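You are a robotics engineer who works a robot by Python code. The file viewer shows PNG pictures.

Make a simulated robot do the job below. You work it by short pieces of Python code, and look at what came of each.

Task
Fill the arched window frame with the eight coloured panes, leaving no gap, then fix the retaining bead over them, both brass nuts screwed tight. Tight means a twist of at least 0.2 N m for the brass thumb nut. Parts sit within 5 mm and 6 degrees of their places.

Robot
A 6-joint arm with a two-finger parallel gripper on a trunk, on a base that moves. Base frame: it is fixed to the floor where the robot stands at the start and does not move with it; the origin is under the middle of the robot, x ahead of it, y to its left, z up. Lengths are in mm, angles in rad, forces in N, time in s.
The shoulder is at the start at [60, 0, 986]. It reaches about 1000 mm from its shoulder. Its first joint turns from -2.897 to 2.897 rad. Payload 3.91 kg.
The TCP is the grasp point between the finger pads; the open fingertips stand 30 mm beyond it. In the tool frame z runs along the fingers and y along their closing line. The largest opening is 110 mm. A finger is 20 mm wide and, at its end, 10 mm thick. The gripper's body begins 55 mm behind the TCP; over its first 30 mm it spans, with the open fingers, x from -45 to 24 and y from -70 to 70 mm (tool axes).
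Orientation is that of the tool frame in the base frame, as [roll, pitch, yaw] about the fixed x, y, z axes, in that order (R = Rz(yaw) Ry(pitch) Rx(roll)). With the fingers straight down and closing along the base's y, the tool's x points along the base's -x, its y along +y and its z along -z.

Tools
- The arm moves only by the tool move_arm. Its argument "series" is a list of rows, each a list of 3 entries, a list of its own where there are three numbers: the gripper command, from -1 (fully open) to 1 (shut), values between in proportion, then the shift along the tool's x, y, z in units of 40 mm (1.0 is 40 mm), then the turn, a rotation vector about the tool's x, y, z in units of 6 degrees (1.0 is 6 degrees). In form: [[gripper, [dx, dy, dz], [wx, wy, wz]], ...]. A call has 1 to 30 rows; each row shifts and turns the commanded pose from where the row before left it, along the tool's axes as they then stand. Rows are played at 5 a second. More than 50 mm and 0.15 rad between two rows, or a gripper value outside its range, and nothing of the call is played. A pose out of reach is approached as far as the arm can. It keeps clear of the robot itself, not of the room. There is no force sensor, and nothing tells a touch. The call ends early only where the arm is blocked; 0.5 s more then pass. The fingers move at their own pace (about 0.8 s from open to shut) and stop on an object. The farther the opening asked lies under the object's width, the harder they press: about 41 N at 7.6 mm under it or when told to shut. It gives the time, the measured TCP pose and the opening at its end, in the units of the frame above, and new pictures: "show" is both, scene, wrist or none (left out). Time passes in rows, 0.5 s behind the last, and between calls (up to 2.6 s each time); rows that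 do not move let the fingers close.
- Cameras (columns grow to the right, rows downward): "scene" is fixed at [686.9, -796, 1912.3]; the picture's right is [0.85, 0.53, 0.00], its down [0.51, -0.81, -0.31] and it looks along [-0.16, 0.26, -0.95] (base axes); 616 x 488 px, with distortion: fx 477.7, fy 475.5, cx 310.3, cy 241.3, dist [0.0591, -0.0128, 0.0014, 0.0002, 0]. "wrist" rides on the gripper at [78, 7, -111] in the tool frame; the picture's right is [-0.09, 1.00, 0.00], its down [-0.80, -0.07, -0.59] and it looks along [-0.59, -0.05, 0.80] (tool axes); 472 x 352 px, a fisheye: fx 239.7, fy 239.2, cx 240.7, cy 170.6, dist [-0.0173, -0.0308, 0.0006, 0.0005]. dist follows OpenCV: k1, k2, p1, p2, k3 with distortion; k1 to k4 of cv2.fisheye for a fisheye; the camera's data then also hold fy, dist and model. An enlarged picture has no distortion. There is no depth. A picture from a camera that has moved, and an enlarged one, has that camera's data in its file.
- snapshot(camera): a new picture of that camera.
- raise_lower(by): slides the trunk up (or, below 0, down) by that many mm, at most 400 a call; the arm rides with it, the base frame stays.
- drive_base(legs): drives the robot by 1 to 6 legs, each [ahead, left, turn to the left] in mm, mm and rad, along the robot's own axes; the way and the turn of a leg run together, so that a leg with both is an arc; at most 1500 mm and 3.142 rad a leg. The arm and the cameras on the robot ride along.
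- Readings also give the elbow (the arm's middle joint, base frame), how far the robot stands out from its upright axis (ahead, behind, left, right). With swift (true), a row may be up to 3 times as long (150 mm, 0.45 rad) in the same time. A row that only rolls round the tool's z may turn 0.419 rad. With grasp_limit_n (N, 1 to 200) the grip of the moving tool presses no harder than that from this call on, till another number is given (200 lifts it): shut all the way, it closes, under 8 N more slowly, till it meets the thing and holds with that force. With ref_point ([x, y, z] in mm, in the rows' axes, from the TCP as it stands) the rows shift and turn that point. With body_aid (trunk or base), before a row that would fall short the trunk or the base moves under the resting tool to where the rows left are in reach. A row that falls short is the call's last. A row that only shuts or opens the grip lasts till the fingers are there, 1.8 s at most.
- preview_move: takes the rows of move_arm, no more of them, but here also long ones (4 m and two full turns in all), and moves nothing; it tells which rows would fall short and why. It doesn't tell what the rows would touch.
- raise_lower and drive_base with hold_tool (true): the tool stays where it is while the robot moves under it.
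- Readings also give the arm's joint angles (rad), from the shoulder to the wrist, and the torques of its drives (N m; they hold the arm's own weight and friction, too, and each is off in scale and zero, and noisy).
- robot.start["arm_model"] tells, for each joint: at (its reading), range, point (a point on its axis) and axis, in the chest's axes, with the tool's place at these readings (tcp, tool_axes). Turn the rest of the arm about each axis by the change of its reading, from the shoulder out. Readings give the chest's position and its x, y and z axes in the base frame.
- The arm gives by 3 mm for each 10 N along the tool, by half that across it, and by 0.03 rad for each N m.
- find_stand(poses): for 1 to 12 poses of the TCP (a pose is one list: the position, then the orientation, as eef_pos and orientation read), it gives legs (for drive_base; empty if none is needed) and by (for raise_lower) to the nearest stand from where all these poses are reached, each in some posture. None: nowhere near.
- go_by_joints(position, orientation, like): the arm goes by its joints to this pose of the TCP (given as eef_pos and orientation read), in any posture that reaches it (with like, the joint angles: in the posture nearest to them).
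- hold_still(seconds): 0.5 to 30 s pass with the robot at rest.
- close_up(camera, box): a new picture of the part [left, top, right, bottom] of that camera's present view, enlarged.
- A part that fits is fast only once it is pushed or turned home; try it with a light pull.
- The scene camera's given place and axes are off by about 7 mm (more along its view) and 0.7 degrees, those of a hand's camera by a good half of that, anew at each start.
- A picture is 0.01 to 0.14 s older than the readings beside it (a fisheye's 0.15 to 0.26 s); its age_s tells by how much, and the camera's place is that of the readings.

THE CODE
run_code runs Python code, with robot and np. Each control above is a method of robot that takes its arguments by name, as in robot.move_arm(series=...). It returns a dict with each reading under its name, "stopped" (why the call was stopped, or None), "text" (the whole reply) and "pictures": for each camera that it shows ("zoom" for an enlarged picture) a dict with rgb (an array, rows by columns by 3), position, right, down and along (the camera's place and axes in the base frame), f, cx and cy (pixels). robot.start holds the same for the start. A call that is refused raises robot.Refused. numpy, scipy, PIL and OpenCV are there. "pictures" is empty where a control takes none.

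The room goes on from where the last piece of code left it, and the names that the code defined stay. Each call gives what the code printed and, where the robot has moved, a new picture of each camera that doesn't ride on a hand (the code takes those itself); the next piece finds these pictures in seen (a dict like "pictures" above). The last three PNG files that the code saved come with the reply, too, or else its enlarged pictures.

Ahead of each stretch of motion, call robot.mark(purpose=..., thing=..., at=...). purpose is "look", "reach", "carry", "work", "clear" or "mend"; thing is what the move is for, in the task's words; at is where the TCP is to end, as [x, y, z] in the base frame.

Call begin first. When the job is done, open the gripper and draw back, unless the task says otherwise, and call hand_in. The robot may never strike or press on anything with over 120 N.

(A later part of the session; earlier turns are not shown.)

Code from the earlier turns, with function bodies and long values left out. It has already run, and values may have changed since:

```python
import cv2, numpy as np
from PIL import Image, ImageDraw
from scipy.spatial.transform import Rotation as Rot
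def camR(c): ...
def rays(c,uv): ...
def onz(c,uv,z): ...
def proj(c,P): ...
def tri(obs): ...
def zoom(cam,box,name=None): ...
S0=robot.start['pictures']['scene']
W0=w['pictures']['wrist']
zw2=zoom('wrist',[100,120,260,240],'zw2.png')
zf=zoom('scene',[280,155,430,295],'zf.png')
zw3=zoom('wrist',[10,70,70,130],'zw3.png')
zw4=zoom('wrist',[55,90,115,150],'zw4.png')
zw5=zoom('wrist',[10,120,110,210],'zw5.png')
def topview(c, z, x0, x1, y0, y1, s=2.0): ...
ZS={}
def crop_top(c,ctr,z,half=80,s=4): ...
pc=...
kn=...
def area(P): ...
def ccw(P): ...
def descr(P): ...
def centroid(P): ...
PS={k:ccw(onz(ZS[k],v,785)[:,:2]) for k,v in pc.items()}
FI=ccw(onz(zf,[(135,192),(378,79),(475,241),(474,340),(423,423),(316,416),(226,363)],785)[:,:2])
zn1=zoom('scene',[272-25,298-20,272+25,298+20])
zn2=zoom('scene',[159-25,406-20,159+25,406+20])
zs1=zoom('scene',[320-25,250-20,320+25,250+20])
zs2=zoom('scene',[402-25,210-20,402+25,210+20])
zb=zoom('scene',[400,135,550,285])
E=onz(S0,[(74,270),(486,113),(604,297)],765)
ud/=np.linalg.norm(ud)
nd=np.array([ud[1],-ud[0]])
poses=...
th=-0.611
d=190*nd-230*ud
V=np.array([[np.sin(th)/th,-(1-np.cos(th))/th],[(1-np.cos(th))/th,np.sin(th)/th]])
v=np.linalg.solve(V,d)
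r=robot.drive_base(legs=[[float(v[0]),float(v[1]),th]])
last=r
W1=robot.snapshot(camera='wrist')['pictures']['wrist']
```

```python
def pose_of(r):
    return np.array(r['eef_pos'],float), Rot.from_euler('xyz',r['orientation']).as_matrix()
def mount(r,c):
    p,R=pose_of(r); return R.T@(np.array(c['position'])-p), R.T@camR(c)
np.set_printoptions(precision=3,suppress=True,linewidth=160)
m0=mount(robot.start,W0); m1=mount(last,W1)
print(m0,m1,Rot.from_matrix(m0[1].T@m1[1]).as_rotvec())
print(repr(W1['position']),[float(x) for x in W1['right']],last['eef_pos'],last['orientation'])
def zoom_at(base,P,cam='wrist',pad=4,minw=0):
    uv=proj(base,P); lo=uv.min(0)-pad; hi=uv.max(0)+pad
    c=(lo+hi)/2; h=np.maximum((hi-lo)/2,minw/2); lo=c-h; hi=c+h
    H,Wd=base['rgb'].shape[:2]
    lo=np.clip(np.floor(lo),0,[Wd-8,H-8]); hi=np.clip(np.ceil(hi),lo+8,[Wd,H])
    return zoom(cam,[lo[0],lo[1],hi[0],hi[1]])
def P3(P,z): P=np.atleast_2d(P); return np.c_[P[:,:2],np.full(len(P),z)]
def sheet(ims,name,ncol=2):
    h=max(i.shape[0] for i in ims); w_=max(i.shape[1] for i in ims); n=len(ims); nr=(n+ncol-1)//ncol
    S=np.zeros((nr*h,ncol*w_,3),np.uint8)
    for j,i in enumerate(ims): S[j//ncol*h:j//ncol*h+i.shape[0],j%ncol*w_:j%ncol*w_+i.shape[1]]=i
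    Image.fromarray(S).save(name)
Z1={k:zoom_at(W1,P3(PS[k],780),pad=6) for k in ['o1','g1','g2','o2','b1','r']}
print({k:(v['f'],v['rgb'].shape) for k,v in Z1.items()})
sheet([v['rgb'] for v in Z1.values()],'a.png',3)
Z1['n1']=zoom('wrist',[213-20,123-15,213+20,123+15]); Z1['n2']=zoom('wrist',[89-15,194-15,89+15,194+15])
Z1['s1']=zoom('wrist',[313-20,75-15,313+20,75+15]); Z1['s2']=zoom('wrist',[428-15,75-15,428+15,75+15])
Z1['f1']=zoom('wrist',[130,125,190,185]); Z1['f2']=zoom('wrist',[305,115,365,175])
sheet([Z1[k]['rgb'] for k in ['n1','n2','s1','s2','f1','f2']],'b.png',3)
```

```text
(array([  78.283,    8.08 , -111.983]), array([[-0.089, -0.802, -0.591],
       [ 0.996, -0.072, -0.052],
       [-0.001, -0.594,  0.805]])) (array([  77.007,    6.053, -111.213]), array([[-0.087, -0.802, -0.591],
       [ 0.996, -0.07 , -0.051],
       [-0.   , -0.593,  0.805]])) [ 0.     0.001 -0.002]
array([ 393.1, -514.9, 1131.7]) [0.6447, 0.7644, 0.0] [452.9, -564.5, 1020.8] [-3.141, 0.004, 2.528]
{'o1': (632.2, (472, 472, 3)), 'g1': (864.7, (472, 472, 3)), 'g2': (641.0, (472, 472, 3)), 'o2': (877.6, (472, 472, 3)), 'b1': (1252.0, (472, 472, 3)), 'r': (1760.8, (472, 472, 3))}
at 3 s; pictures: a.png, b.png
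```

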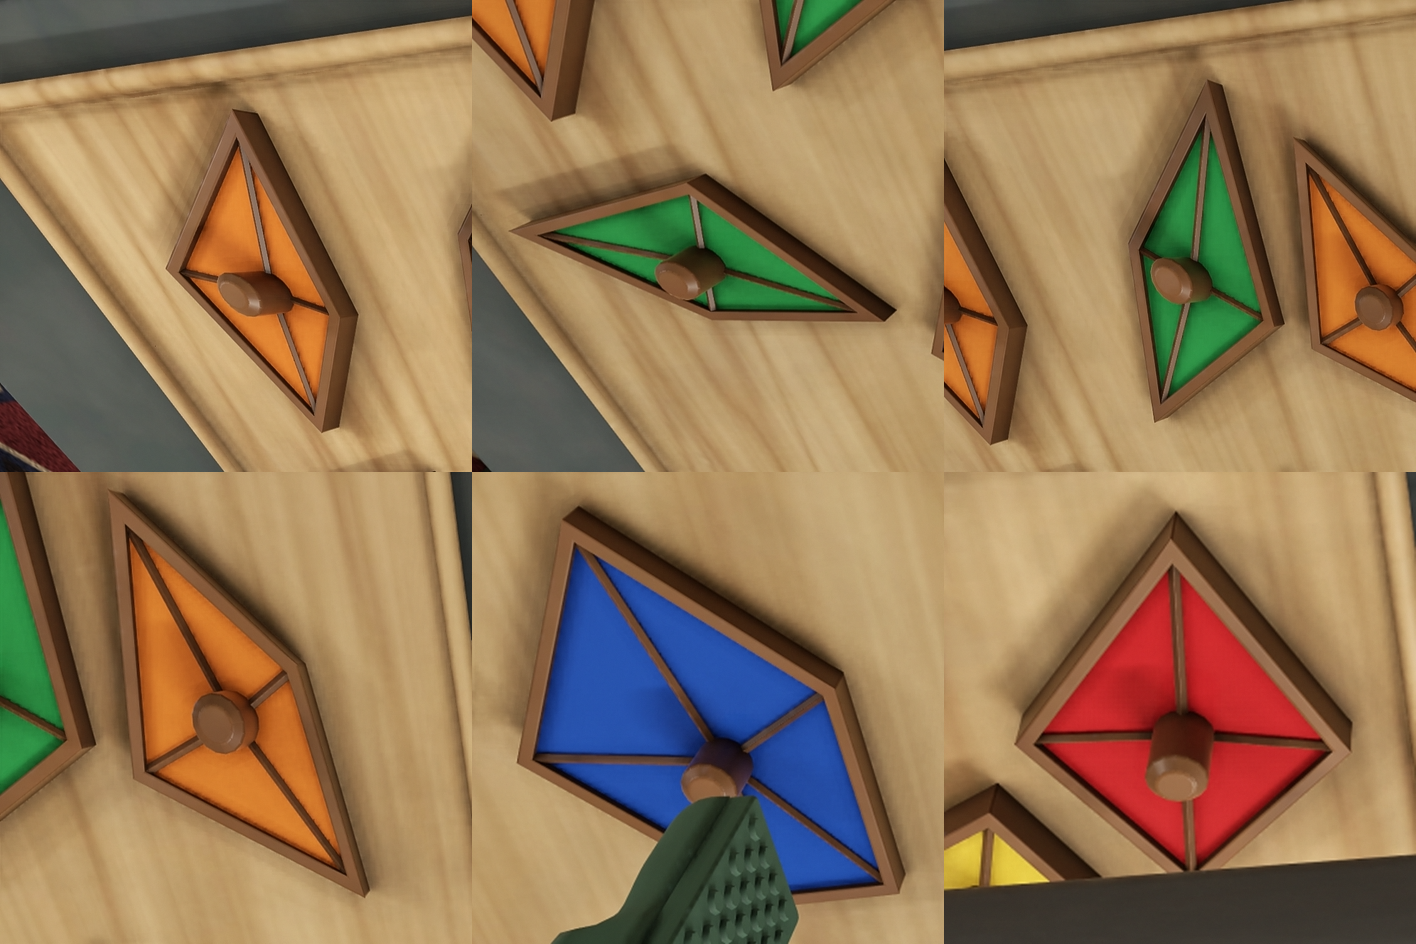

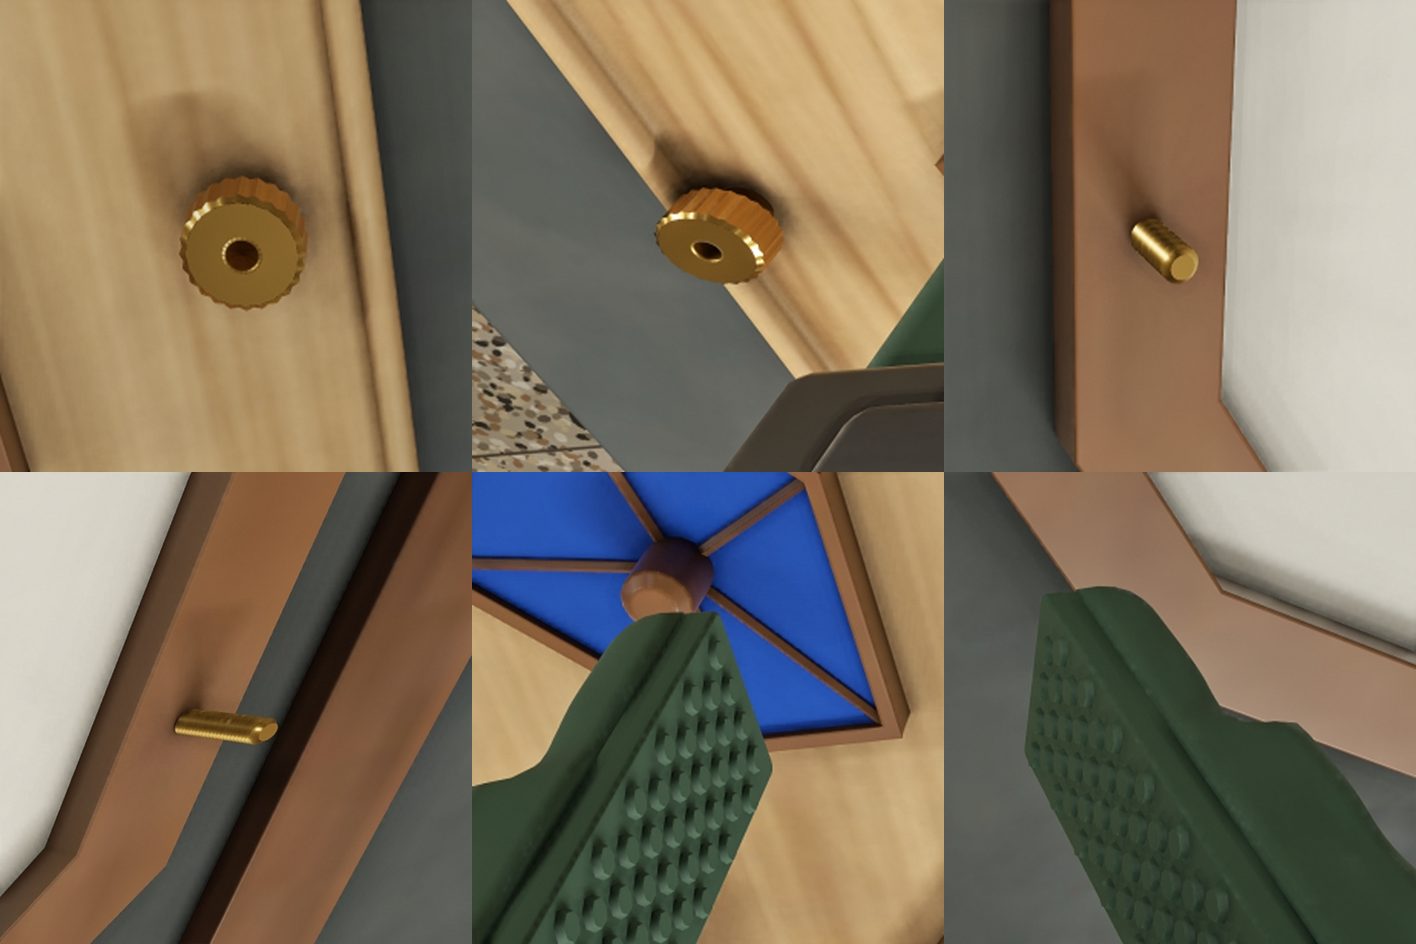

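```python
from scipy.optimize import least_squares
def nray(c,uv):
    uv=np.atleast_2d(np.array(uv,float))
    cc=dict(c); cc['right']=[1,0,0]; cc['down']=[0,1,0]; cc['along']=[0,0,1]
    return rays(cc,uv)
def rv(v): return Rot.from_rotvec(v).as_matrix()
MN_p=np.array([77.7,7.05,-111.4]); MN_R=Rot.from_matrix([m0[1],m1[1]]).mean().as_matrix()
def station(r,c):
    p,R=pose_of(r); R2=camR(c)@MN_R.T; Rm=Rot.from_matrix([R,R2]).mean().as_matrix()
    p2=np.array(c['position'])-Rm@MN_p
    return dict(p=(p+p2)/2,R=Rm,read=r,base=c,gap=r['finger_gap'])
ST={'W0':station(robot.start,W0),'W1':station(last,W1)}
# point obs: name, station, image, uv
w1pc={'o1':[(234,109),(339,318),(321,432),(166,268)],'g1':[(218,182),(414,321),(237,319),(37,231)],
'g2':[(265,80),(329,324),(210,422),(184,244)],'o2':[(109,18),(299,193),(363,425),(134,305)],
'b1':[(90,48),(364,215),(425,421),None,(45,290)],'r':[(227,68),(407,279),None,(71,271)]}
obs=[]
for k,v in w1pc.items():
    for i,uv in enumerate(v):
        if uv: obs+= [(f'{k}{i}','W1',Z1[k],uv,'pane'),(f'{k}{i}','S',ZS[k],pc[k][i],'pane')]
obs+=[('fi_l','S',zs1,(440,352),'frame'),('fi_l','W1',Z1['s1'],(1220-944,400),'frame'),('fi_l','W0',zw5,(146,183),'frame'),
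('fo_l','S',zs1,(337,442),'frame'),('fo_l','W1',Z1['s1'],(1075-944,460),'frame'),
('fi_r','S',zs2,(939-616,413),'frame'),('fi_r','W1',Z1['s2'],(76,382),'frame'),
('fo_r','S',zs2,(1071-616,390),'frame'),('fo_r','W1',Z1['s2'],(165,394),'frame'),
('fi_a','S',zf,(423,423),'frame'),('fi_a','W0',zw5,(300,307),'frame'),
('fo_br','S',zf,(391,36),'frame'),('fo_br','W0',zw4,(389,226),'frame'),
('fi_br','S',zf,(378,79),'frame'),('fi_br','W0',zw4,(307,258),'frame'),
('fi_bl','S',zf,(135,192),'frame'),('fi_bl','W0',zw5,(66,14),'frame'),
('st_l','S',zs1,(307,211),'stud'),('st_l','W1',Z1['s1'],(1183-944,265),'stud'),('st_l','W0',zw5,(62,162),'stud'),
('st_r','S',zs2,(941-616,214),'stud'),('st_r','W1',Z1['s2'],(269,257),'stud'),
('n1','S',zn1,(320,245),'nut'),('n1','W1',Z1['n1'],(242,255),'nut'),('n2','S',zn2,(923-616,244),'nut'),('n2','W1',Z1['n2'],(706-472,250),'nut')]
fing=[(Z1['f1'],(242,140),(1,-1)),(Z1['f1'],(300,296),(-1,-1)),(Z1['f2'],(98,122),(1,1)),(Z1['f2'],(81,280),(-1,1))]
names=sorted({o[0] for o in obs}); grp=['pane','frame','stud','nut']
x0=[np.zeros(6*4),[785,785,808,790,10]]
for n in names:
    o=[o for o in obs if o[0]==n and o[1]=='S'][0]; x0.append(onz(o[2],o[3],785)[0,:2])
x0=np.concatenate(x0); D=[nray(o[2],o[3])[0] for o in obs]; DF=[nray(f[0],f[1])[0] for f in fing]
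def cams(x):
    mp=MN_p+x[0:3]; mR=MN_R@rv(x[3:6]); C={'S':(S0['position']+x[6:9],camR(S0)@rv(x[9:12]))}
    for j,s in enumerate(['W0','W1']):
        R=ST[s]['R']@rv(x[15+6*j:18+6*j]); C[s]=(ST[s]['p']+x[12+6*j:15+6*j]+R@mp,R@mR)
    return C,mp,mR
def res(x):
    C,mp,mR=cams(x); out=[x[0:3]/2.5,x[3:6]/.004,x[6:9]/5,x[9:12]/.008,x[12:15]/.5,x[15:18]/.001,x[18:21]/.5,x[21:24]/.001,[(x[28]-10)/1]]
    for o,d in zip(obs,D):
        i=names.index(o[0]); P=np.r_[x[29+2*i:31+2*i],x[24+grp.index(o[4])]]
        q=(P-C[o[1]][0])@C[o[1]][1]; out.append((q[:2]/q[2]-d[:2]/d[2])*o[2]['f']/1.0)
    for f,d in zip(fing,DF):
        q=(np.array([f[2][0]*x[28],f[2][1]*55.05,30])-mp)@mR; out.append((q[:2]/q[2]-d[:2]/d[2])*f[0]['f']/3)
    return np.concatenate(out)
sol=least_squares(res,x0,loss='soft_l1',x_scale='jac'); x=sol.x
print(x[:29]); rr=res(x)
for o,e in zip(obs,rr[25:].reshape(-1,2)):
    if abs(e).max()>1.3: print(o[0],o[1],e)
print(rr[-8:])
print({n:x[29+2*i:31+2*i] for i,n in enumerate(names)})
xp=x
```

```text
[  3.852   1.785   0.036  -0.002  -0.003   0.013  -4.959  -0.6    11.133   0.01    0.002  -0.002  -0.087  -0.045   0.138   0.001  -0.      0.      0.125
   0.051  -0.191  -0.001   0.     -0.    794.898 794.179 817.89  800.689   9.485]
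o12 W1 [ 0.04  -1.516]
g10 W1 [-2.087  0.881]
g10 S [ 1.44 -0.46]
g11 W1 [-0.096  1.747]
g12 W1 [ 3.957 -0.355]
g12 S [-1.983  0.039]
o21 S [3.653 0.744]
o23 S [ 0.364 -1.526]
b11 S [3.964 0.11 ]
b12 S [-1.625 -0.89 ]
b14 S [-0.189  1.486]
r0 S [-1.36   0.344]
fi_l W1 [ 0.014 -1.893]
fi_l W0 [-11.907   5.882]
fi_a W0 [-7.419  0.588]
st_r S [-0.129 -1.985]
st_r W1 [-0.15   1.379]
[ 0.283 -0.275 -0.506 -0.04   0.174  0.064 -0.038  0.237]
{'b10': array([ 360.563, -705.774]), 'b11': array([ 438.308, -688.529]), 'b12': array([ 497.434, -729.641]), 'b14': array([ 391.341, -778.644]), 'fi_a': array([ 691.07 , -449.832]), 'fi_bl': array([ 426.227, -411.873]), 'fi_br': array([ 531.387, -236.188]), 'fi_l': array([ 550.368, -486.595]), 'fi_r': array([ 655.66 , -310.293]), 'fo_br': array([ 522.654, -199.55 ]), 'fo_l': array([ 542.515, -513.65 ]), 'fo_r': array([ 676.513, -291.027]), 'g10': array([ 291.417, -783.866]), 'g11': array([ 371.316, -780.781]), 'g12': array([ 322.717, -833.793]), 'g13': array([ 253.492, -855.808]), 'g20': array([ 254.115, -595.319]), 'g21': array([ 312.724, -647.262]), 'g22': array([ 296.762, -726.82 ]), 'g23': array([ 257.104, -666.785]), 'n1': array([ 485.371, -645.166]), 'n2': array([ 407.46 , -977.534]), 'o10': array([ 182.475, -693.97 ]), 'o11': array([ 235.982, -738.537]), 'o12': array([ 248.477, -797.696]), 'o13': array([ 179.381, -775.078]), 'o20': array([ 284.124, -585.236]), 'o21': array([ 345.388, -576.424]), 'o22': array([ 404.448, -612.372]), 'o23': array([ 329.216, -642.259]), 'r0': array([ 538.07 , -715.611]), 'r1': array([ 616.161, -729.468]), 'r3': array([ 556.779, -792.618]), 'st_l': array([ 515.133, -482.134]), 'st_r': array([ 635.321, -281.406])}
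at 3 s; pictures: none, as the robot has not moved
```

```python
src=r'''
import numpy as np, cv2
from scipy.spatial.transform import Rotation as Rot
from scipy.ndimage import map_coordinates, gaussian_filter1d
PAR={}; PRI={}; BLK={}; OBJ={}
def addpar(n,v,s=None,mu=None):
    PAR[n]=np.array(v,float)
    if s is not None: PRI[n]=(np.array(v if mu is None else mu,float),np.broadcast_to(np.array(s,float),PAR[n].shape).copy())
def rv(v): return cv2.Rodrigues(np.array(v,float))[0]
def Rz(a): c,s=np.cos(a),np.sin(a); return np.array([[c,-s,0],[s,c,0],[0,0,1.]])
R0=np.diag([-1.,1,-1])
def tool_pose(s):
    d=PAR['st:'+s]; return ST[s]['p']+d[:3], ST[s]['R']@rv(d[3:])
def cam_pose(s):
    if s=='S':
        d=PAR['st:S']; return S0['position']+d[:3], S0R@rv(d[3:])
    p,R=tool_pose(s); m=PAR['mount']
    return p+R@(MN_p+m[:3]), R@MN_R@rv(m[3:])
def camc(s,img):
    p,R=cam_pose(s); c=dict(img); c['position']=p; c['right'],c['down'],c['along']=R.T; return c
def offs(P,d):
    e=np.roll(P,-1,0)-P; e/=np.linalg.norm(e,axis=1)[:,None]; n=np.c_[e[:,1],-e[:,0]]; m=np.roll(n,1,0)
    return P+d*(n+m)/(1+(n*m).sum(1))[:,None]
def pane_poly(o):
    P=PAR['sh:'+o['type']].reshape(-1,2)
    return (P*[-1,1])[::-1] if o.get('mir') else P
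def arch(v):
    w,h,ma,mb,ap,b0=v
    return np.array([[-w,b0],[w,b0],[w,h],[ma,mb],[0,ap],[-ma,mb],[-w,h]])
def obj_pose(n,s=None):
    o=OBJ[n]; v=PAR['po:'+n]
    if o.get('hand'):
        p,R=tool_pose(s); Rb=R@R0
        return p+Rb@v[:3], Rb@rv([v[4],v[5],0])@Rz(v[3])
    if len(v)==6: return v[:3].copy(), rv([v[4],v[5],0])@Rz(v[3])
    return np.r_[v[:2],PAR[o['z']][0]], Rz(v[2])
def obj_deps(n):
    o=OBJ[n]; d=['po:'+n]+([o['z']] if 'z' in o else [])
    return d+{'pane':['sh:'+str(o.get('type')),'pdim'],'frame':['fin','fout','fdim','stud'],'bead':['bin','bout','bdim','hole'],'nut':['ndim']}[o['kind']]
def z3(P,z): return np.c_[P,np.full(len(P),z)]
def ring(E,tag,P,z,cond=None):
    Q=z3(P,z)
    for i in range(len(P)): E[tag+str(i)]=('L',Q[i],Q[(i+1)%len(P)],cond)
def local_edges(n):
    o=OBJ[n]; E={}
    if o['kind']=='pane':
        t,rim,kr,kh=PAR['pdim']; P=pane_poly(o)
        ring(E,'t',P,0,None); ring(E,'b',P,-t,'out'); ring(E,'i',offs(P,-rim),0,'out')
        for sg in (1,-1): E['k%d'%sg]=('C',np.array([0,0,1.]),np.array([0,0,kh-2.5]),sg*kr)
    elif o['kind']=='frame':
        dep,th,sr,sh=PAR['fdim']; I=arch(np.r_[PAR['fin'],0]); O=arch(PAR['fout']); st=PAR['stud'].reshape(2,2)
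        ring(E,'i',I,0,None); ring(E,'f',I,-dep,'in'); ring(E,'t',O,0,None); ring(E,'b',O,-th,'out')
        for j in range(2):
            for sg in (1,-1): E['s%d%d'%(j,sg)]=('C',np.r_[st[j],2],np.r_[st[j],sh-2],sg*sr)
    elif o['kind']=='bead':
        th,hr=PAR['bdim']; I=arch(PAR['bin']); O=arch(PAR['bout']); h=PAR['hole'].reshape(2,2)
        ring(E,'i',I,0,None); ring(E,'f',I,-th,'in'); ring(E,'t',O,0,None); ring(E,'b',O,-th,'out')
        for j in range(2): E['h%d'%j]=('O',np.r_[h[j],0],np.array([0,0,1.]),hr)
    elif o['kind']=='nut':
        E['h']=('O',np.zeros(3),np.array([0,0,1.]),PAR['ndim'][0]); E['r']=('O',np.zeros(3),np.array([0,0,1.]),PAR['ndim'][1])
    return E
def blk_res(key):
    s,n=key; C,Rc=cam_pose(s); p,R=obj_pose(n,s); E=local_edges(n)
    c=(C-p)@R; M=R.T@Rc; out=[]
    for eid,d,sig in BLK[key]:
        dl=d@M.T
        if eid[0]=='P':
            q=eid[1](); q=(q-c); q/=np.linalg.norm(q); out.append(np.cross(dl[0],q)/sig); continue
        k,A,B,x=E[eid]
        if k=='L':
            u=A-c; v=B-c; nn=np.array([u[1]*v[2]-u[2]*v[1],u[2]*v[0]-u[0]*v[2],u[0]*v[1]-u[1]*v[0]]); out.append(dl@nn/np.linalg.norm(nn)/sig)
        elif k=='C':
            m=np.c_[-dl[:,1],dl[:,0]]; m/=np.linalg.norm(m,axis=1)[:,None]
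            out.append((m@(c-A)[:2]-x)/np.linalg.norm(A-c)/sig)
        else:
            q=c+dl*((A[2]-c[2])/dl[:,2])[:,None]
            out.append((np.linalg.norm(q-A,axis=1)-x)/np.linalg.norm(A-c)/sig)
    return np.concatenate(out) if out else np.zeros(0)
EXTRA={}
def solve(free=None,keys=None,iters=6,verbose=True,extra=True):
    terms=[]
    for key in (BLK if keys is None else keys):
        if BLK.get(key): terms.append((lambda key=key:blk_res(key),['st:'+key[0]]+(['mount'] if key[0]!='S' else [])+obj_deps(key[1])))
    if extra: terms+=list(EXTRA.values())
    used=sorted({d for _,ds in terms for d in ds if free is None or d in free})
    terms=[t for t in terms if any(d in used for d in t[1])]
    idx={}; N=0
    for d in used: idx[d]=np.arange(N,N+len(PAR[d])); N+=len(PAR[d])
    for it in range(iters):
        H=np.eye(N)*1e-6; g=np.zeros(N); allr=[]
        for d in used:
            if d in PRI: mu,s=PRI[d]; H[idx[d],idx[d]]+=1/s**2; g[idx[d]]+=(PAR[d]-mu)/s**2
        for f,ds in terms:
            r=f(); allr.append(r); J=[]; I=[]
            for d in ds:
                if d not in idx: continue
                for j in range(len(PAR[d])):
                    PAR[d][j]+=1e-5; J.append((f()-r)/1e-5); PAR[d][j]-=1e-5
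                I+=list(idx[d])
            J=np.array(J); c=max(2.,12./(1+2*it)); w=1/(1+(r/c)**2)
            H[np.ix_(I,I)]+=(J*w)@J.T; g[I]+=(J*w)@r
        dx=-np.linalg.solve(H,g)
        for d in used: PAR[d]+=dx[idx[d]]
    r=np.concatenate([f() for f,_ in terms]); sd=np.sqrt(np.diag(np.linalg.inv(H)))
    if verbose: print('n',len(r),'med',round(float(np.median(abs(r))),2),'out>3',int((abs(r)>3).sum()))
    return {d:sd[idx[d]] for d in used}
def hit_prism(c,Q,P,z0,z1):
    # segments c->Q (local), convex ccw polygon P
    d=Q-c; e=np.roll(P,-1,0)-P; n=np.c_[e[:,1],-e[:,0],np.zeros(len(P))]; h=(n[:,:2]*P).sum(1)
    n=np.r_[n,[[0,0,1],[0,0,-1]]]; h=np.r_[h,z1,-z0]
    den=d@n.T; num=h-n@c; t=num/np.where(abs(den)<1e-12,1e-12,den)
    lo=np.maximum(np.where(den<0,t,-1e9).max(1),0); hi=np.minimum(np.where(den>=0,t,1e9).min(1),1)
    return lo<hi
def rect(x0,x1,y0,y1): return np.array([[x0,y0],[x1,y0],[x1,y1],[x0,y1]],float)
def circ(r,c=(0,0),n=12): a=np.arange(n)*2*np.pi/n; return np.c_[np.cos(a),np.sin(a)]*r+c
def occluded(s,Q,own,eid,others):
    C,_=cam_pose(s); occ=np.zeros(len(Q),bool)
    if s!='S':
        p,R=tool_pose(s); c=(C-p)@R; q=(Q-p)@R; g=ST[s]['gap']/2
        for y0,y1,z0,z1 in [(g-1,g+11.5,5,31),(g-1,g+17,-60,8)]:
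            occ|=hit_prism(c,q,rect(-11.5,11.5,y0,y1),z0,z1)|hit_prism(c,q,rect(-11.5,11.5,-y1,-y0),z0,z1)
        occ|=hit_prism(c,q,rect(-45,26,-74,74),-90,-53)
    for n in set(others)|{own}:
        p,R=obj_pose(n,s); c=(C-p)@R; q=(Q-p)@R; k=OBJ[n]['kind']
        if k=='pane':
            t,rim,kr,kh=PAR['pdim']
            if not(n==own and eid[0]=='k'): occ|=hit_prism(c,q,circ(kr+1.5),-2,kh+1)
            if n!=own: occ|=hit_prism(c,q,offs(pane_poly(OBJ[n]),1.0 if OBJ[n].get('hand') else .2),-t,0.5 if OBJ[n].get('hand') else -0.8)
        elif k in('frame','bead'):
            I=arch(np.r_[PAR['fin'],0]) if k=='frame' else arch(PAR['bin']); O=arch(PAR['fout' if k=='frame' else 'bout'])
            th=PAR['fdim'][1] if k=='frame' else PAR['bdim'][0]; hand=OBJ[n].get('hand')
            if n!=own:
                for i in range(7):
                    j=(i+1)%7; occ|=hit_prism(c,q,offs(np.array([I[i],O[i],O[j],I[j]]),1.0 if hand else .1),-th,0.5 if hand else -0.8)
            if k=='frame' and not(n==own and eid[0]=='s'):
                for st in PAR['stud'].reshape(2,2): occ|=hit_prism(c,q,circ(4.5,st),0,PAR['fdim'][3]+1)
        elif k=='nut' and n!=own: occ|=hit_prism(c,q,circ(14.5),-14,1)
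    return occ
def pin(img,C,Rc,Q):
    q=(Q-C)@Rc; uv=np.c_[img['f']*q[:,0]/q[:,2]+img['cx'],img['f']*q[:,1]/q[:,2]+img['cy']]; uv[q[:,2]<5]=-1e4; return uv,q[:,2]
def edge_samples(s,n,img,others=(),skip=()):
    C,Rc=cam_pose(s); p,R=obj_pose(n,s); c=(C-p)@R; H,W=img['rgb'].shape[:2]; out=[]
    for eid,(k,A,B,x) in local_edges(n).items():
        if eid[0] in skip or eid in skip: continue
        if k=='L':
            e=B-A; L=np.linalg.norm(e); nn=np.array([e[1],-e[0],0])/L; f=nn@(c-A)/abs(c[2]-A[2])
            if (x=='out' and f<0.06) or (x=='in' and f>-0.06): continue
            t=np.linspace(2.5,L-2.5,max(int(L*2),8))/L; Q=A+t[:,None]*e; T=np.tile(e/L,(len(Q),1))
        elif k=='C':
            v=(A-c)[:2]; D=np.linalg.norm(v)
            if D<abs(x)*3 or D/abs(c[2])<0.15: continue
            a=np.arctan2(v[1],v[0])+np.arcsin(x/D); m=np.array([-np.sin(a),np.cos(a),0])
            Q=A+m*x+np.linspace(0,1,30)[:,None]*(B-A); T=np.tile([0,0,1.],(30,1))
        else:
            a=np.linspace(0,2*np.pi,48,endpoint=False); Q=A+x*np.c_[np.cos(a),np.sin(a),0*a]; T=np.c_[-np.sin(a),np.cos(a),0*a]
        Qw=Q@R.T+p; uv,zz=pin(img,C,Rc,Qw); uv2,_=pin(img,C,Rc,Qw+.1*T@R.T)
        ok=(uv[:,0]>4)&(uv[:,0]<W-5)&(uv[:,1]>4)&(uv[:,1]<H-5)
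        if ok.sum()<8: continue
        ok&=~occluded(s,Qw,n,eid,others)
        if ok.sum()<8: continue
        t2=(uv2-uv)[ok]; t2/=np.linalg.norm(t2,axis=1)[:,None]
        out.append((eid,k,uv[ok],t2,np.linalg.norm(Qw[ok]-C,axis=1).mean()))
    return out
def fimg(img):
    if 'fl' not in img: img['fl']=cv2.GaussianBlur(img['rgb'].astype(np.float32),(0,0),0.7)
    return img['fl']
def profile(img,uv,nn,off):
    X=(uv[:,None,:]+off[None,:,None]*nn[:,None,:]).astype(np.float32)
    return cv2.remap(fimg(img),X[...,0],X[...,1],cv2.INTER_CUBIC,borderMode=cv2.BORDER_REPLICATE)
def measure(s,n,imgs,rad=1.0,others=(),skip=(),thr=2.0):
    M=[]
    for img in imgs:
        img.setdefault('dbg',{})[n]=[]
        for eid,k,uv,t,dist in edge_samples(s,n,img,others,skip):
            ppm=img['f']/dist; rp=max(rad*ppm,1.5); nn=np.c_[-t[:,1],t[:,0]]
            off=np.arange(-rp-2,rp+2.01,.25); pr=profile(img,uv,nn,off)
            if k!='O': pr=gaussian_filter1d(pr,1.5,axis=0,mode='nearest')
            g=np.linalg.norm(pr[:,4:]-pr[:,:-4],axis=2); o=off[2:-2]
            pk=np.zeros_like(g,bool); pk[:,1:-1]=(g[:,1:-1]>=g[:,:-2])&(g[:,1:-1]>g[:,2:])
            sc=np.sqrt(g)*pk*(g>thr)*(abs(o)<=rp)*np.exp(-.5*(o/rp)**2*1.5); j=sc.argmax(1); ii=np.arange(len(j)); ok=sc[ii,j]>0
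            if ok.sum()<8: continue
            # subpixel: parabola over +-2 steps
            jm=np.clip(j-2,0,len(o)-1); jp=np.clip(j+2,0,len(o)-1); a,b,c=g[ii,jm],g[ii,j],g[ii,jp]
            oo=(o[j]+np.clip(.5*.5*(a-c)/np.minimum(a-2*b+c,-1e-6),-.3,.3))[ok]; pts=uv[ok]+oo[:,None]*nn[ok]
            sig=np.hypot(.25/img['f'],.06/dist)
            if k=='O':
                sel=pts[::2]; sig*=2; img['dbg'][n].append((eid,sel))
            else:
                l=(pts-pts[0])@t[0]; best=None; rng=np.random.default_rng(0); tol=max(.5,.06*ppm)
                for _ in range(40):
                    i1,i2=rng.choice(len(l),2,replace=False)
                    if abs(l[i1]-l[i2])<.25*np.ptp(l): continue
                    inl=abs(oo[i1]+(oo[i2]-oo[i1])*(l-l[i1])/(l[i2]-l[i1])-oo)<tol
                    if best is None or inl.sum()>best.sum(): best=inl
                if best is None or best.sum()<max(8,.5*len(uv)) or np.ptp(l[best])<10: continue
                cf=np.polyfit(l[best],oo[best],1); q=np.percentile(np.where(best)[0],[10,90],method='nearest')
                sel=uv[ok][q]+np.polyval(cf,l[q])[:,None]*nn[ok][q]
                sig*=np.sqrt(max(1,60/np.ptp(l[best])))*(2 if k=='C' else 1)
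                img['dbg'][n].append((eid,sel))
            d=np.c_[(sel-[img['cx'],img['cy']])/img['f'],np.ones(len(sel))]; d/=np.linalg.norm(d,axis=1)[:,None]
            M.append((eid,d,sig))
    BLK[(s,n)]=M; return len(M)
def overlay(s,img,ns,others=None,scale=1):
    im=cv2.resize(img['rgb'],None,fx=scale,fy=scale,interpolation=cv2.INTER_CUBIC) if scale!=1 else img['rgb'].copy()
    f=lambda p:tuple(int(round(v)) for v in ((np.array(p)+.5)*scale-.5))
    for n in ns:
        for eid,k,uv,t,dist in edge_samples(s,n,img,ns if others is None else others):
            for p in uv[::3]: cv2.circle(im,f(p),0,(0,255,255),-1)
        for eid,sel in img.get('dbg',{}).get(n,[]):
            for p in sel: cv2.circle(im,f(p),2,(255,0,255),1)
    return im
'''
open('/workdir/runs/start0/fit.py','w').write(src); exec(src)
S0R=camR(S0)
addpar('mount',xp[0:6],[2.5]*3+[.005]*3,np.zeros(6)); addpar('st:S',xp[6:12],[5,5,9]+[.008]*3,np.zeros(6))
SST=[.45]*3+[.001]*3
for s in ['W0','W1']: addpar('st:'+s,np.zeros(6),SST)
addpar('fw',[9.5],1)
def finger_res(L):
    m=PAR['mount']; out=[]
    for img,uv,sg,gap in L:
        q=(np.array([sg[0]*PAR['fw'][0],sg[1]*gap/2,30])-MN_p-m[:3])@(MN_R@rv(m[3:]))
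        out.append((q[:2]/q[2]*img['f']+[img['cx'],img['cy']]-uv)/3)
    return np.concatenate(out)
FL=[(f[0],np.array(f[1]),f[2],110.1) for f in fing]
EXTRA['fing']=(lambda:finger_res(FL),['mount','fw'])
def procr(A,B):
    a=A-A.mean(0); b=B-B.mean(0); th=np.arctan2((a[:,0]*b[:,1]-a[:,1]*b[:,0]).sum(),(a*b).sum()); R=Rz(th)[:2,:2]
    t=B.mean(0)-R@A.mean(0); return th,t,np.sqrt((((A@R.T+t)-B)**2).sum(1).mean())
Wf,Hf=102.4,144.9
NOM={'b':[(59.5,0),(Wf,0),(Wf,72.4),(44,127),(0,59.5)],'g':[(Wf,72.4),(Wf,Hf),(64.9,209.8),(44,127)],'o':[(44,127),(64.9,209.8),(0,247.3),(0,184)],
'y':[(-59.5,0),(59.5,0),(0,59.5)],'r':[(0,59.5),(44,127),(0,184),(-44,127)]}
NOM={k:np.array(v,float) for k,v in NOM.items()}
addpar('z:tray',[795.],5); addpar('z:frame',[794.],5); addpar('pdim',[8,4,8,18],[3,2,1,.01])
shp={}
for k in PS:
    P=ccw(onz(camc('S',ZS[k]),pc[k],795)[:,:2]); best=[]
    for mir in ([0,1] if k[0] in 'bo' else [0]):
        N=NOM[k[0]]; N=(N*[-1,1])[::-1] if mir else N
        for sft in range(len(P)): best.append((procr(N,np.roll(P,sft,0))[2],mir,sft,N))
    best.sort(key=lambda b:b[0]); e,mir,sft,N=best[0]; P=np.roll(P,sft,0); th,t,_=procr(N,P)
    cen=centroid(P); L=(P-cen)@Rz(th)[:2,:2]; L=(L*[-1,1])[::-1] if mir else L
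    shp.setdefault(k[0],[]).append(L)
    OBJ[k]=dict(kind='pane',type=k[0],mir=mir,z='z:tray'); addpar('po:'+k,[*cen,th],[10,10,.05])
    print(k,'mirror',mir,'err',round(e,2),'next',round(best[1][0],2),cen,np.degrees(th), 'knob',(onz(camc('S',ZS[k]),kn[k],813)[0,:2]-cen)@Rz(th)[:2,:2])
for t_,L in shp.items(): addpar('sh:'+t_,np.mean(L,0).ravel(),4)
```

```text
o1 mirror 0 err 2.37 next 5.76 [ 209.456 -751.787] -167.9608487744028 knob [-4.741  0.929]
g2 mirror 0 err 1.98 next 11.32 [ 281.833 -658.586] -177.40389108921065 knob [0.504 1.637]
o2 mirror 1 err 2.02 next 5.67 [ 341.02  -606.598] 98.02602357566633 knob [ 1.256 -0.92 ]
g1 mirror 0 err 1.92 next 11.28 [ 308.807 -812.149] -73.23151324199686 knob [1.859 1.219]
b1 mirror 0 err 1.42 next 15.64 [ 426.505 -733.1  ] 55.745530721237856 knob [ 3.781 -5.502]
b2 mirror 1 err 0.73 next 15.76 [ 480.843 -881.473] -150.57587597398893 knob [-3.417 -5.015]
y mirror 0 err 1.02 next 24.79 [ 592.763 -847.926] 37.45541038854421 knob [-0.114 -0.05 ]
r mirror 0 err 1.52 next 5.83 [ 583.615 -758.157] -133.4253705791698 knob [-0.059  1.325]
at 3 s; pictures: none, as the robot has not moved
```

```python
for t_ in shp: print(t_,PAR['sh:'+t_].reshape(-1,2).mean(0))
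for k in PS:
    m=pane_poly(OBJ[k]).mean(0); v=PAR['po:'+k]; addpar('po:'+k,[*(v[:2]+Rz(v[2])[:2,:2]@m),v[2]],[10,10,.02])
for t_ in shp:
    P=PAR['sh:'+t_].reshape(-1,2); addpar('sh:'+t_,(P-P.mean(0)).ravel(),4)
pt={n:xp[29+2*i:31+2*i] for i,n in enumerate(names)}
N=arch([Wf,Hf,64.9,209.8,247.3,0])
th,t,e=procr(N[[0,1,2,4,6]],np.array([pt[n] for n in ['fi_br','fi_bl','fi_l','fi_a','fi_r']])); print(np.degrees(th),t,e)
loc=lambda p:(p-t)@Rz(th)[:2,:2]
print({n:loc(pt[n]) for n in pt if n[:2] in('fi','fo','st')})
OBJ['F']=dict(kind='frame',z='z:frame'); addpar('po:F',[*t,th],[10,10,.05])
addpar('fin',[Wf,Hf,64.9,209.8,247.3],5)
O=offs(N,27.); addpar('fout',[O[2,0],O[2,1],O[3,0],O[3,1],O[4,1],-27],5)
addpar('fdim',[8,14,3,24],[4,5,.5,.01]); addpar('stud',np.r_[loc(pt['st_l']),loc(pt['st_r'])],3)
ST['W0']['imgs']=[zw3,zw4,zw5,zw2]
ZF1=[zoom('wrist',b) for b in ([290,0,350,50],[340,0,390,40],[380,0,435,50],[300,60,370,130],[345,100,405,160],[380,60,440,130])]
ST['W1']['imgs']=[Z1[k] for k in Z1]+ZF1
fb=proj(S0,z3(arch(PAR['fout'])@Rz(th)[:2,:2].T+t,785))
SF=[zoom('scene',[u-40,v-32,u+40,v+32]) for u,v in [(345,195),(385,190),(390,235),(380,270),(340,265)]]
SI=list(ZS.values())+[zf,zs1,zs2]+SF[1:]
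panes=list(PS)
def remeasure(rad,skip=()):
    for k in panes:
        measure('S',k,[ZS[k]],rad,skip=skip)
        if k in Z1: measure('W1',k,[Z1[k]],rad,skip=skip)
    measure('S','F',[zf,zs1,zs2]+SF[1:],rad,skip=skip); measure('W0','F',[zw3,zw4,zw5],rad,skip=skip); measure('W1','F',ZF1+[Z1['s1'],Z1['s2']],rad,skip=skip)
for rad in (1.6,1.2,.8,.6):
    remeasure(rad); sd=solve()
for k in ['mount','st:S','st:W0','st:W1','z:tray','z:frame','pdim','fdim','fin','fout','stud','po:F','fw']: print(k,PAR[k],sd[k])
sheet([overlay('W1',Z1[k],[k]) for k in ['o1','g1','g2','o2','b1','r']],'a.png',3)
sheet([overlay('W1',i,['F']) for i in ZF1],'b.png',3)
sheet([overlay('W0',zw5,['F']),overlay('W0',zw4,['F']),overlay('S',zf,['F']),overlay('S',ZS['b2'],['b2'])],'c.png',2)
```

```text
o [-2.238  0.075]
g [1.727 0.494]
b [ 3.326 -4.952]
y [-0.  0.]
r [-0.045  1.007]
-120.79397653757513 [ 478.667 -323.962] 0.45785489911244176
{'fi_a': array([ -0.616, 246.897]), 'fi_bl': array([102.363,  -0.041]), 'fi_br': array([-102.389,    0.351]), 'fi_l': array([102.996, 144.853]), 'fi_r': array([-102.354,  145.041]), 'fo_br': array([-129.391,  -25.908]), 'fo_l': array([130.257, 151.957]), 'fo_r': array([-129.58 ,  153.091]), 'st_l': array([117.202, 112.301]), 'st_r': array([-116.755,  112.781])}
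n 566 med 0.72 out>3 74
n 592 med 0.58 out>3 33
n 592 med 0.55 out>3 27
n 586 med 0.54 out>3 18
mount [ 3.767  1.452 -0.066 -0.001 -0.002  0.014] [0.287 0.22  0.41  0.001 0.001 0.001]
st:S [-0.797 -3.82   9.092  0.015  0.001 -0.002] [1.172 0.952 1.094 0.001 0.001 0.001]
st:W0 [-0.153 -0.059  0.459  0.001 -0.001  0.001] [0.433 0.443 0.388 0.001 0.001 0.001]
st:W1 [ 0.159  0.085 -0.481 -0.001  0.001 -0.   ] [0.425 0.433 0.386 0.001 0.001 0.001]
z:tray [794.008] [0.711]
z:frame [794.888] [0.709]
pdim [11.766  3.835  7.855 18.   ] [0.081 0.027 0.077 0.01 ]
fdim [10.139 17.518  2.771 24.   ] [0.088 0.11  0.048 0.01 ]
fin [102.626 145.818  64.133 209.651 247.715] [0.121 0.196 0.128 0.274 0.305]
fout [129.763 153.689  84.186 229.35  279.354 -26.967] [0.152 0.203 0.137 0.293 0.342 0.067]
stud [ 117.077  113.59  -117.417  113.61 ] [0.164 0.181 0.214 0.167]
po:F [ 477.894 -323.187   -2.11 ] [0.433 0.383 0.001]
fw [9.469] [0.175]
at 3 s; pictures: a.png, b.png, c.png
```

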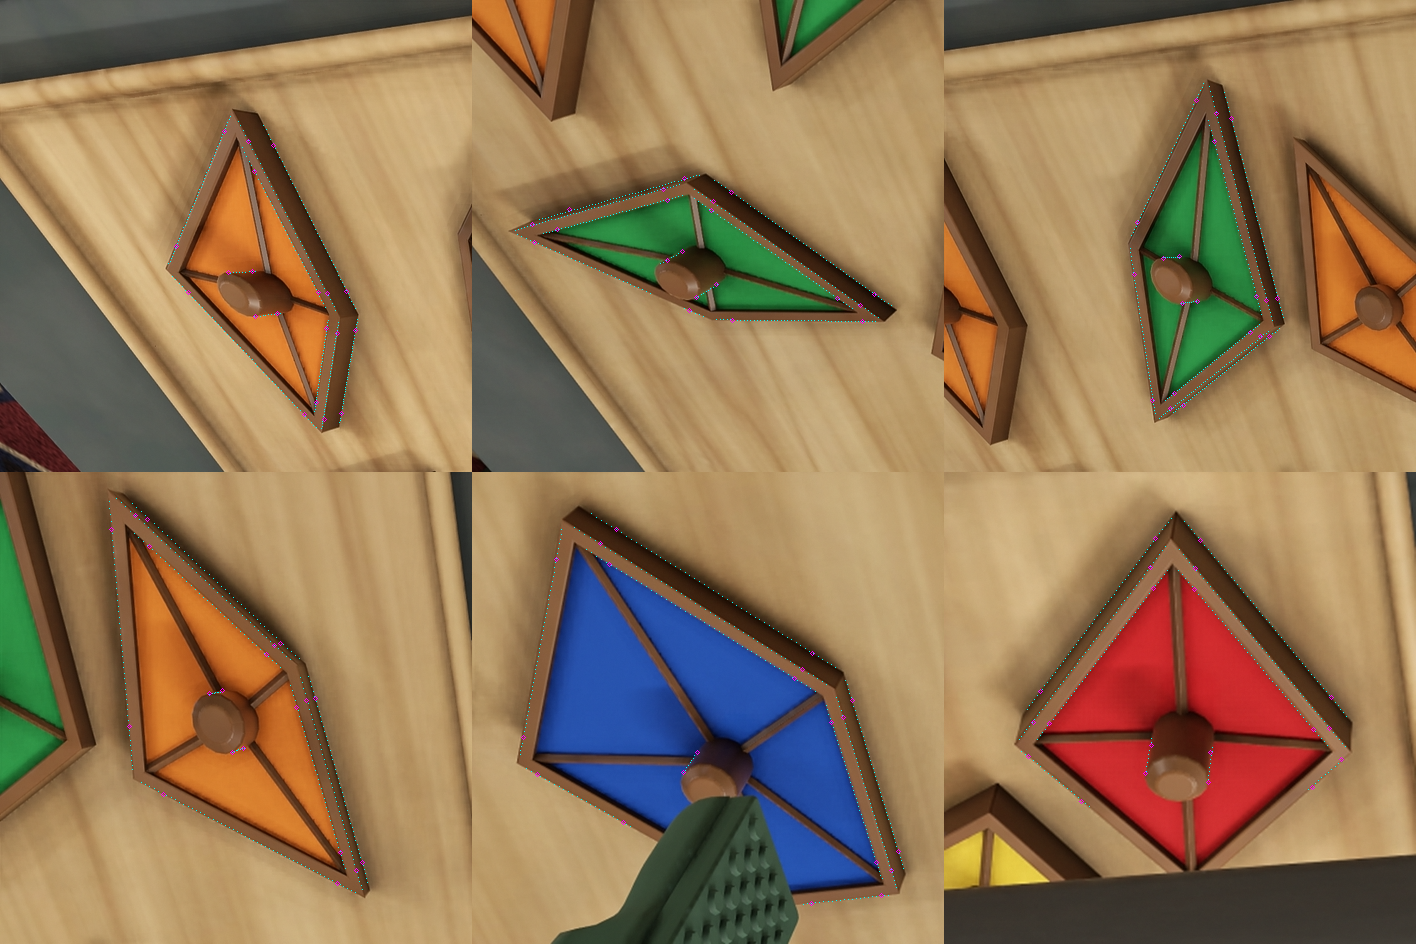

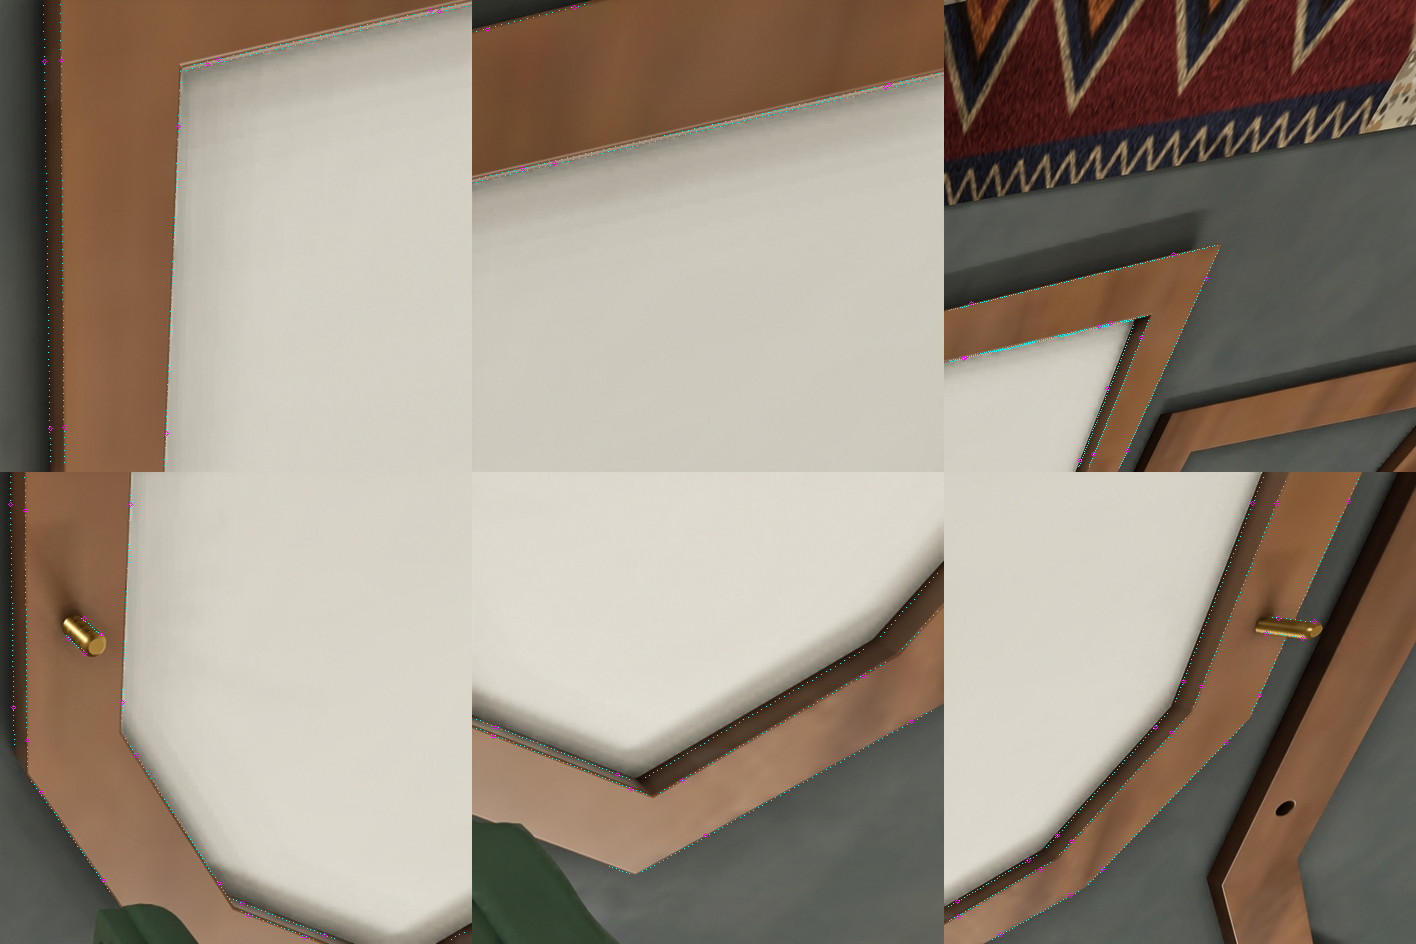

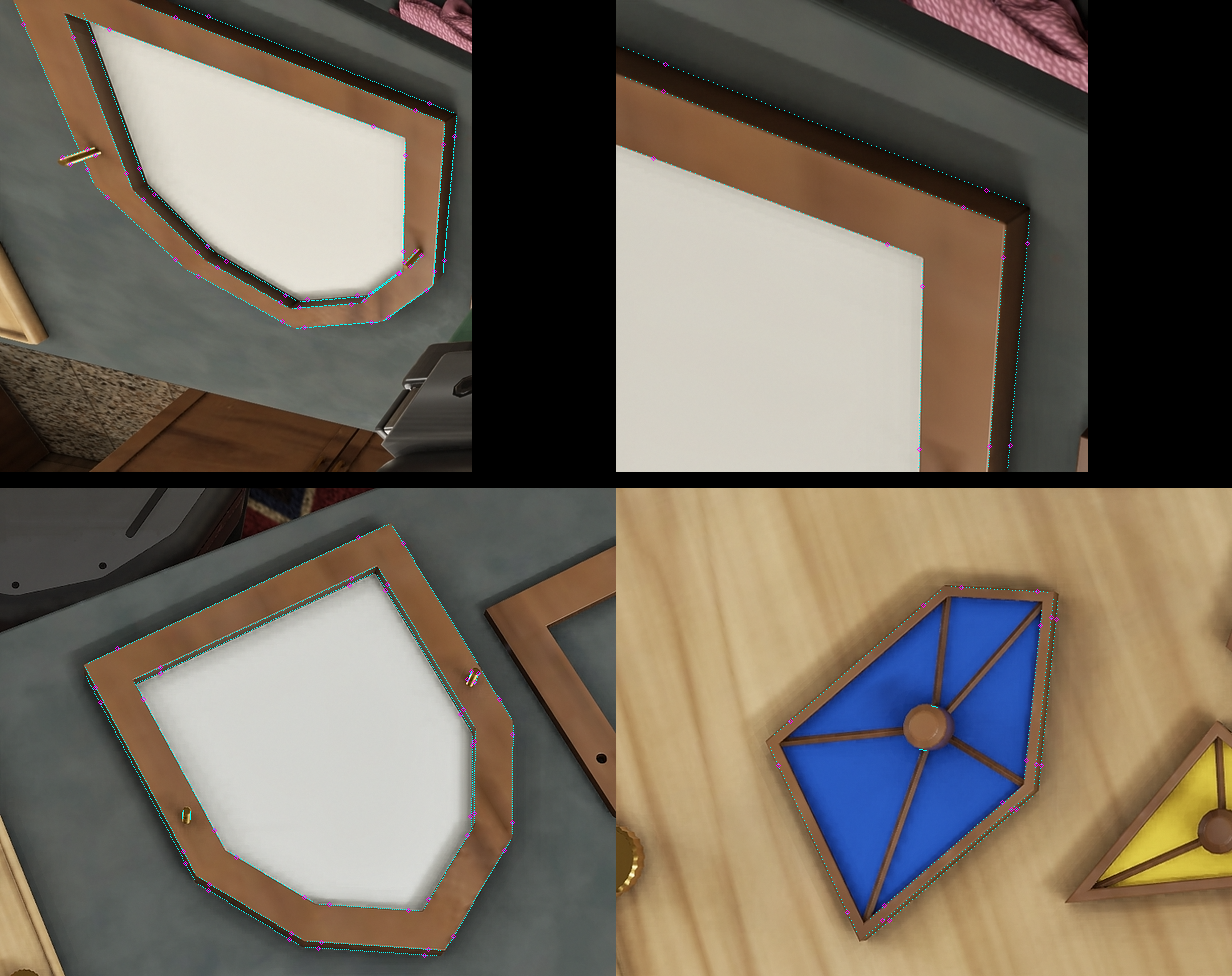

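```python
def place_poly(k,v): return pane_poly(OBJ[k])@Rz(v[2])[:2,:2].T+v[:2]
def edge_gap(A,i,B,j):
    a0,a1=A[i],A[(i+1)%len(A)]; b0,b1=B[j],B[(j+1)%len(B)]
    e=(a1-a0)/np.linalg.norm(a1-a0); n=np.array([e[1],-e[0]])
    return np.array([(b1-a0)@n,(b0-a0)@n])
def nom_of(k):
    N=NOM[k[0]]; return (N*[-1,1])[::-1] if OBJ[k]['mir'] else N
OBJ['g1']['mir']=0
slot={}
for k in panes:
    N=nom_of(k); th,t,_=procr(pane_poly(OBJ[k]),N); slot[k]=np.r_[t,th]
# g1 goes to the -a side, turned (the kite is its own mirror image)
Nl=(NOM['g']*[-1,1])[::-1]; b=min([(procr(pane_poly(OBJ['g1']),np.roll(Nl,s,0))[2],s) for s in range(4)]); th,t,_=procr(pane_poly(OBJ['g1']),np.roll(Nl,b[1],0)); slot['g1']=np.r_[t,th]
def contacts(slot):
    I=arch(np.r_[PAR['fin'],0])[::-1]; polys={k:place_poly(k,slot[k]) for k in slot}; L=[]
    for k,A in polys.items():
        for k2,B in list(polys.items())+[('F',I)]:
            if k2!='F' and k2<=k: continue
            for i in range(len(A)):
                for j in range(len(B)):
                    ea=A[(i+1)%len(A)]-A[i]; eb=B[(j+1)%len(B)]-B[j]; la,lb=np.linalg.norm(ea),np.linalg.norm(eb)
                    m=(A[i]+ea/2-B[j]); 
                    if ea@eb/la/lb<-.99 and abs(m[0]*eb[1]-m[1]*eb[0])/lb<8 and 0<m@eb/lb<lb: L.append((k,i,k2,j))
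    return L
def gaps(slot,L):
    polys={k:place_poly(k,slot[k]) for k in slot}; polys['F']=arch(np.r_[PAR['fin'],0])[::-1]
    return np.array([edge_gap(polys[k2],j,polys[k],i) for k,i,k2,j in L])
CL=contacts(slot)
def layout(fixed={},wall=None):
    ks=[k for k in panes if k not in fixed]
    mk=lambda x:{**fixed,**{k:x[3*i:3*i+3] for i,k in enumerate(ks)}}
    isw=np.array([c[2]=='F' for c in CL])
    def f(x):
        g=gaps(mk(x),CL)
        return np.exp(-g.ravel()/2) if wall is None else np.r_[(g[isw].ravel()-wall)*3,np.exp(-g[~isw].ravel()/2)]
    s=least_squares(f,np.concatenate([slot[k] for k in ks])); return mk(s.x)
slot=layout()
for c,g in zip(CL,gaps(slot,CL)): print(c,g)
print(slot)
for t_ in shp: print(t_,PAR['sh:'+t_].reshape(-1,2).ravel(),*descr(PAR['sh:'+t_].reshape(-1,2)))
for k in panes: print(k,PAR['po:'+k][:2],'turn',np.degrees((PAR['po:F'][2]+slot[k][2]-PAR['po:'+k][2]+np.pi)%(2*np.pi)-np.pi))
im=Image.new('RGB',(700,800),'white'); dr=ImageDraw.Draw(im); T=lambda P:[(350+2.5*p[0],720-2.5*p[1]) for p in P]
dr.polygon(T(arch(np.r_[PAR['fin'],0])),outline='black')
for k in panes:
    dr.polygon(T(place_poly(k,slot[k])),fill={'b':'blue','g':'green','o':'orange','y':'yellow','r':'red'}[k[0]]); dr.polygon(T(circ(8,slot[k][:2])),fill='brown'); dr.text(T([slot[k][:2]])[0],k,fill='white')
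im.save('a.png')
```

```text
('o1', 2, 'o2', 0) [1.277 1.332]
('o1', 3, 'r', 1) [0.858 1.568]
('o1', 1, 'F', 2) [1.128 1.07 ]
('g2', 2, 'o1', 0) [0.8  1.33]
('g2', 0, 'F', 4) [1.158 1.011]
('g2', 1, 'F', 3) [1.494 1.22 ]
('o2', 3, 'r', 2) [1.33  1.093]
('o2', 1, 'F', 1) [1.188 1.105]
('g1', 3, 'o2', 2) [1.142 0.945]
('g1', 0, 'F', 0) [1.112 1.387]
('g1', 1, 'F', 6) [1.053 1.204]
('b1', 2, 'g2', 3) [1.333 1.042]
('b1', 4, 'y', 1) [1.54  1.428]
('b1', 3, 'r', 0) [1.115 0.984]
('b1', 0, 'F', 5) [1.336 1.423]
('b1', 1, 'F', 4) [1.372 1.488]
('b2', 1, 'g1', 2) [0.955 1.301]
('b2', 4, 'y', 2) [1.326 1.666]
('b2', 0, 'r', 3) [1.089 0.945]
('b2', 2, 'F', 6) [1.393 1.488]
('b2', 3, 'F', 5) [1.287 1.322]
('y', 0, 'F', 5) [1.086 1.192]
{'o1': array([ 26.631, 192.128,  -0.003]), 'g2': array([ 77.792, 139.41 ,  -0.003]), 'o2': array([-26.952, 191.852,   0.005]), 'g1': array([-78.108, 138.408,   2.59 ]), 'b1': array([61.173, 53.14 , -0.006]), 'b2': array([-61.115,  53.007,   0.003]), 'y': array([ 0.128, 20.545,  0.   ]), 'r': array([  0.152, 125.938,  -0.007])}
o [ 17.033 -61.81   36.461  16.973 -26.333  53.931 -26.122  -8.094] [81.143 72.863 62.025 68.904] [ 52.631 106.627  59.326 141.417]
g [ 24.01  -65.56   23.659   6.035 -13.979  67.519 -33.567  -9.69 ] [71.596 72.09  79.656 80.229] [ 45.581 148.809  45.708 119.902]
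b [ -0.916 -51.723  40.251 -51.582  39.972  19.76  -17.422  74.75  -60.581   7.424] [41.168 71.343 79.486 79.972 84.013] [135.054  89.972 133.998  78.887 102.089]
y [-57.947 -19.327  57.997 -19.484   0.012  38.843] [115.944  82.245  82.116] [45.181 45.091 89.728]
r [  0.13  -64.216  43.373   3.199  -0.752  56.54  -43.396   2.554] [80.092 69.226 68.797 79.704] [ 65.778 107.724  77.904 108.595]
o1 [ 211.8   -751.028] turn 46.840475389219826
g2 [ 280.14  -658.824] turn 56.2880975876294
o2 [ 340.905 -603.624] turn 141.37594593788302
g1 [ 309.731 -813.405] turn 100.70276281774598
b1 [ 432.403 -733.072] turn -176.92345065127412
b2 [ 481.417 -875.416] turn 29.902548199196712
y [ 592.951 -847.537] turn -158.3342142664816
r [ 584.878 -759.291] turn 11.999854222745133
at 3 s; pictures: a.png
```

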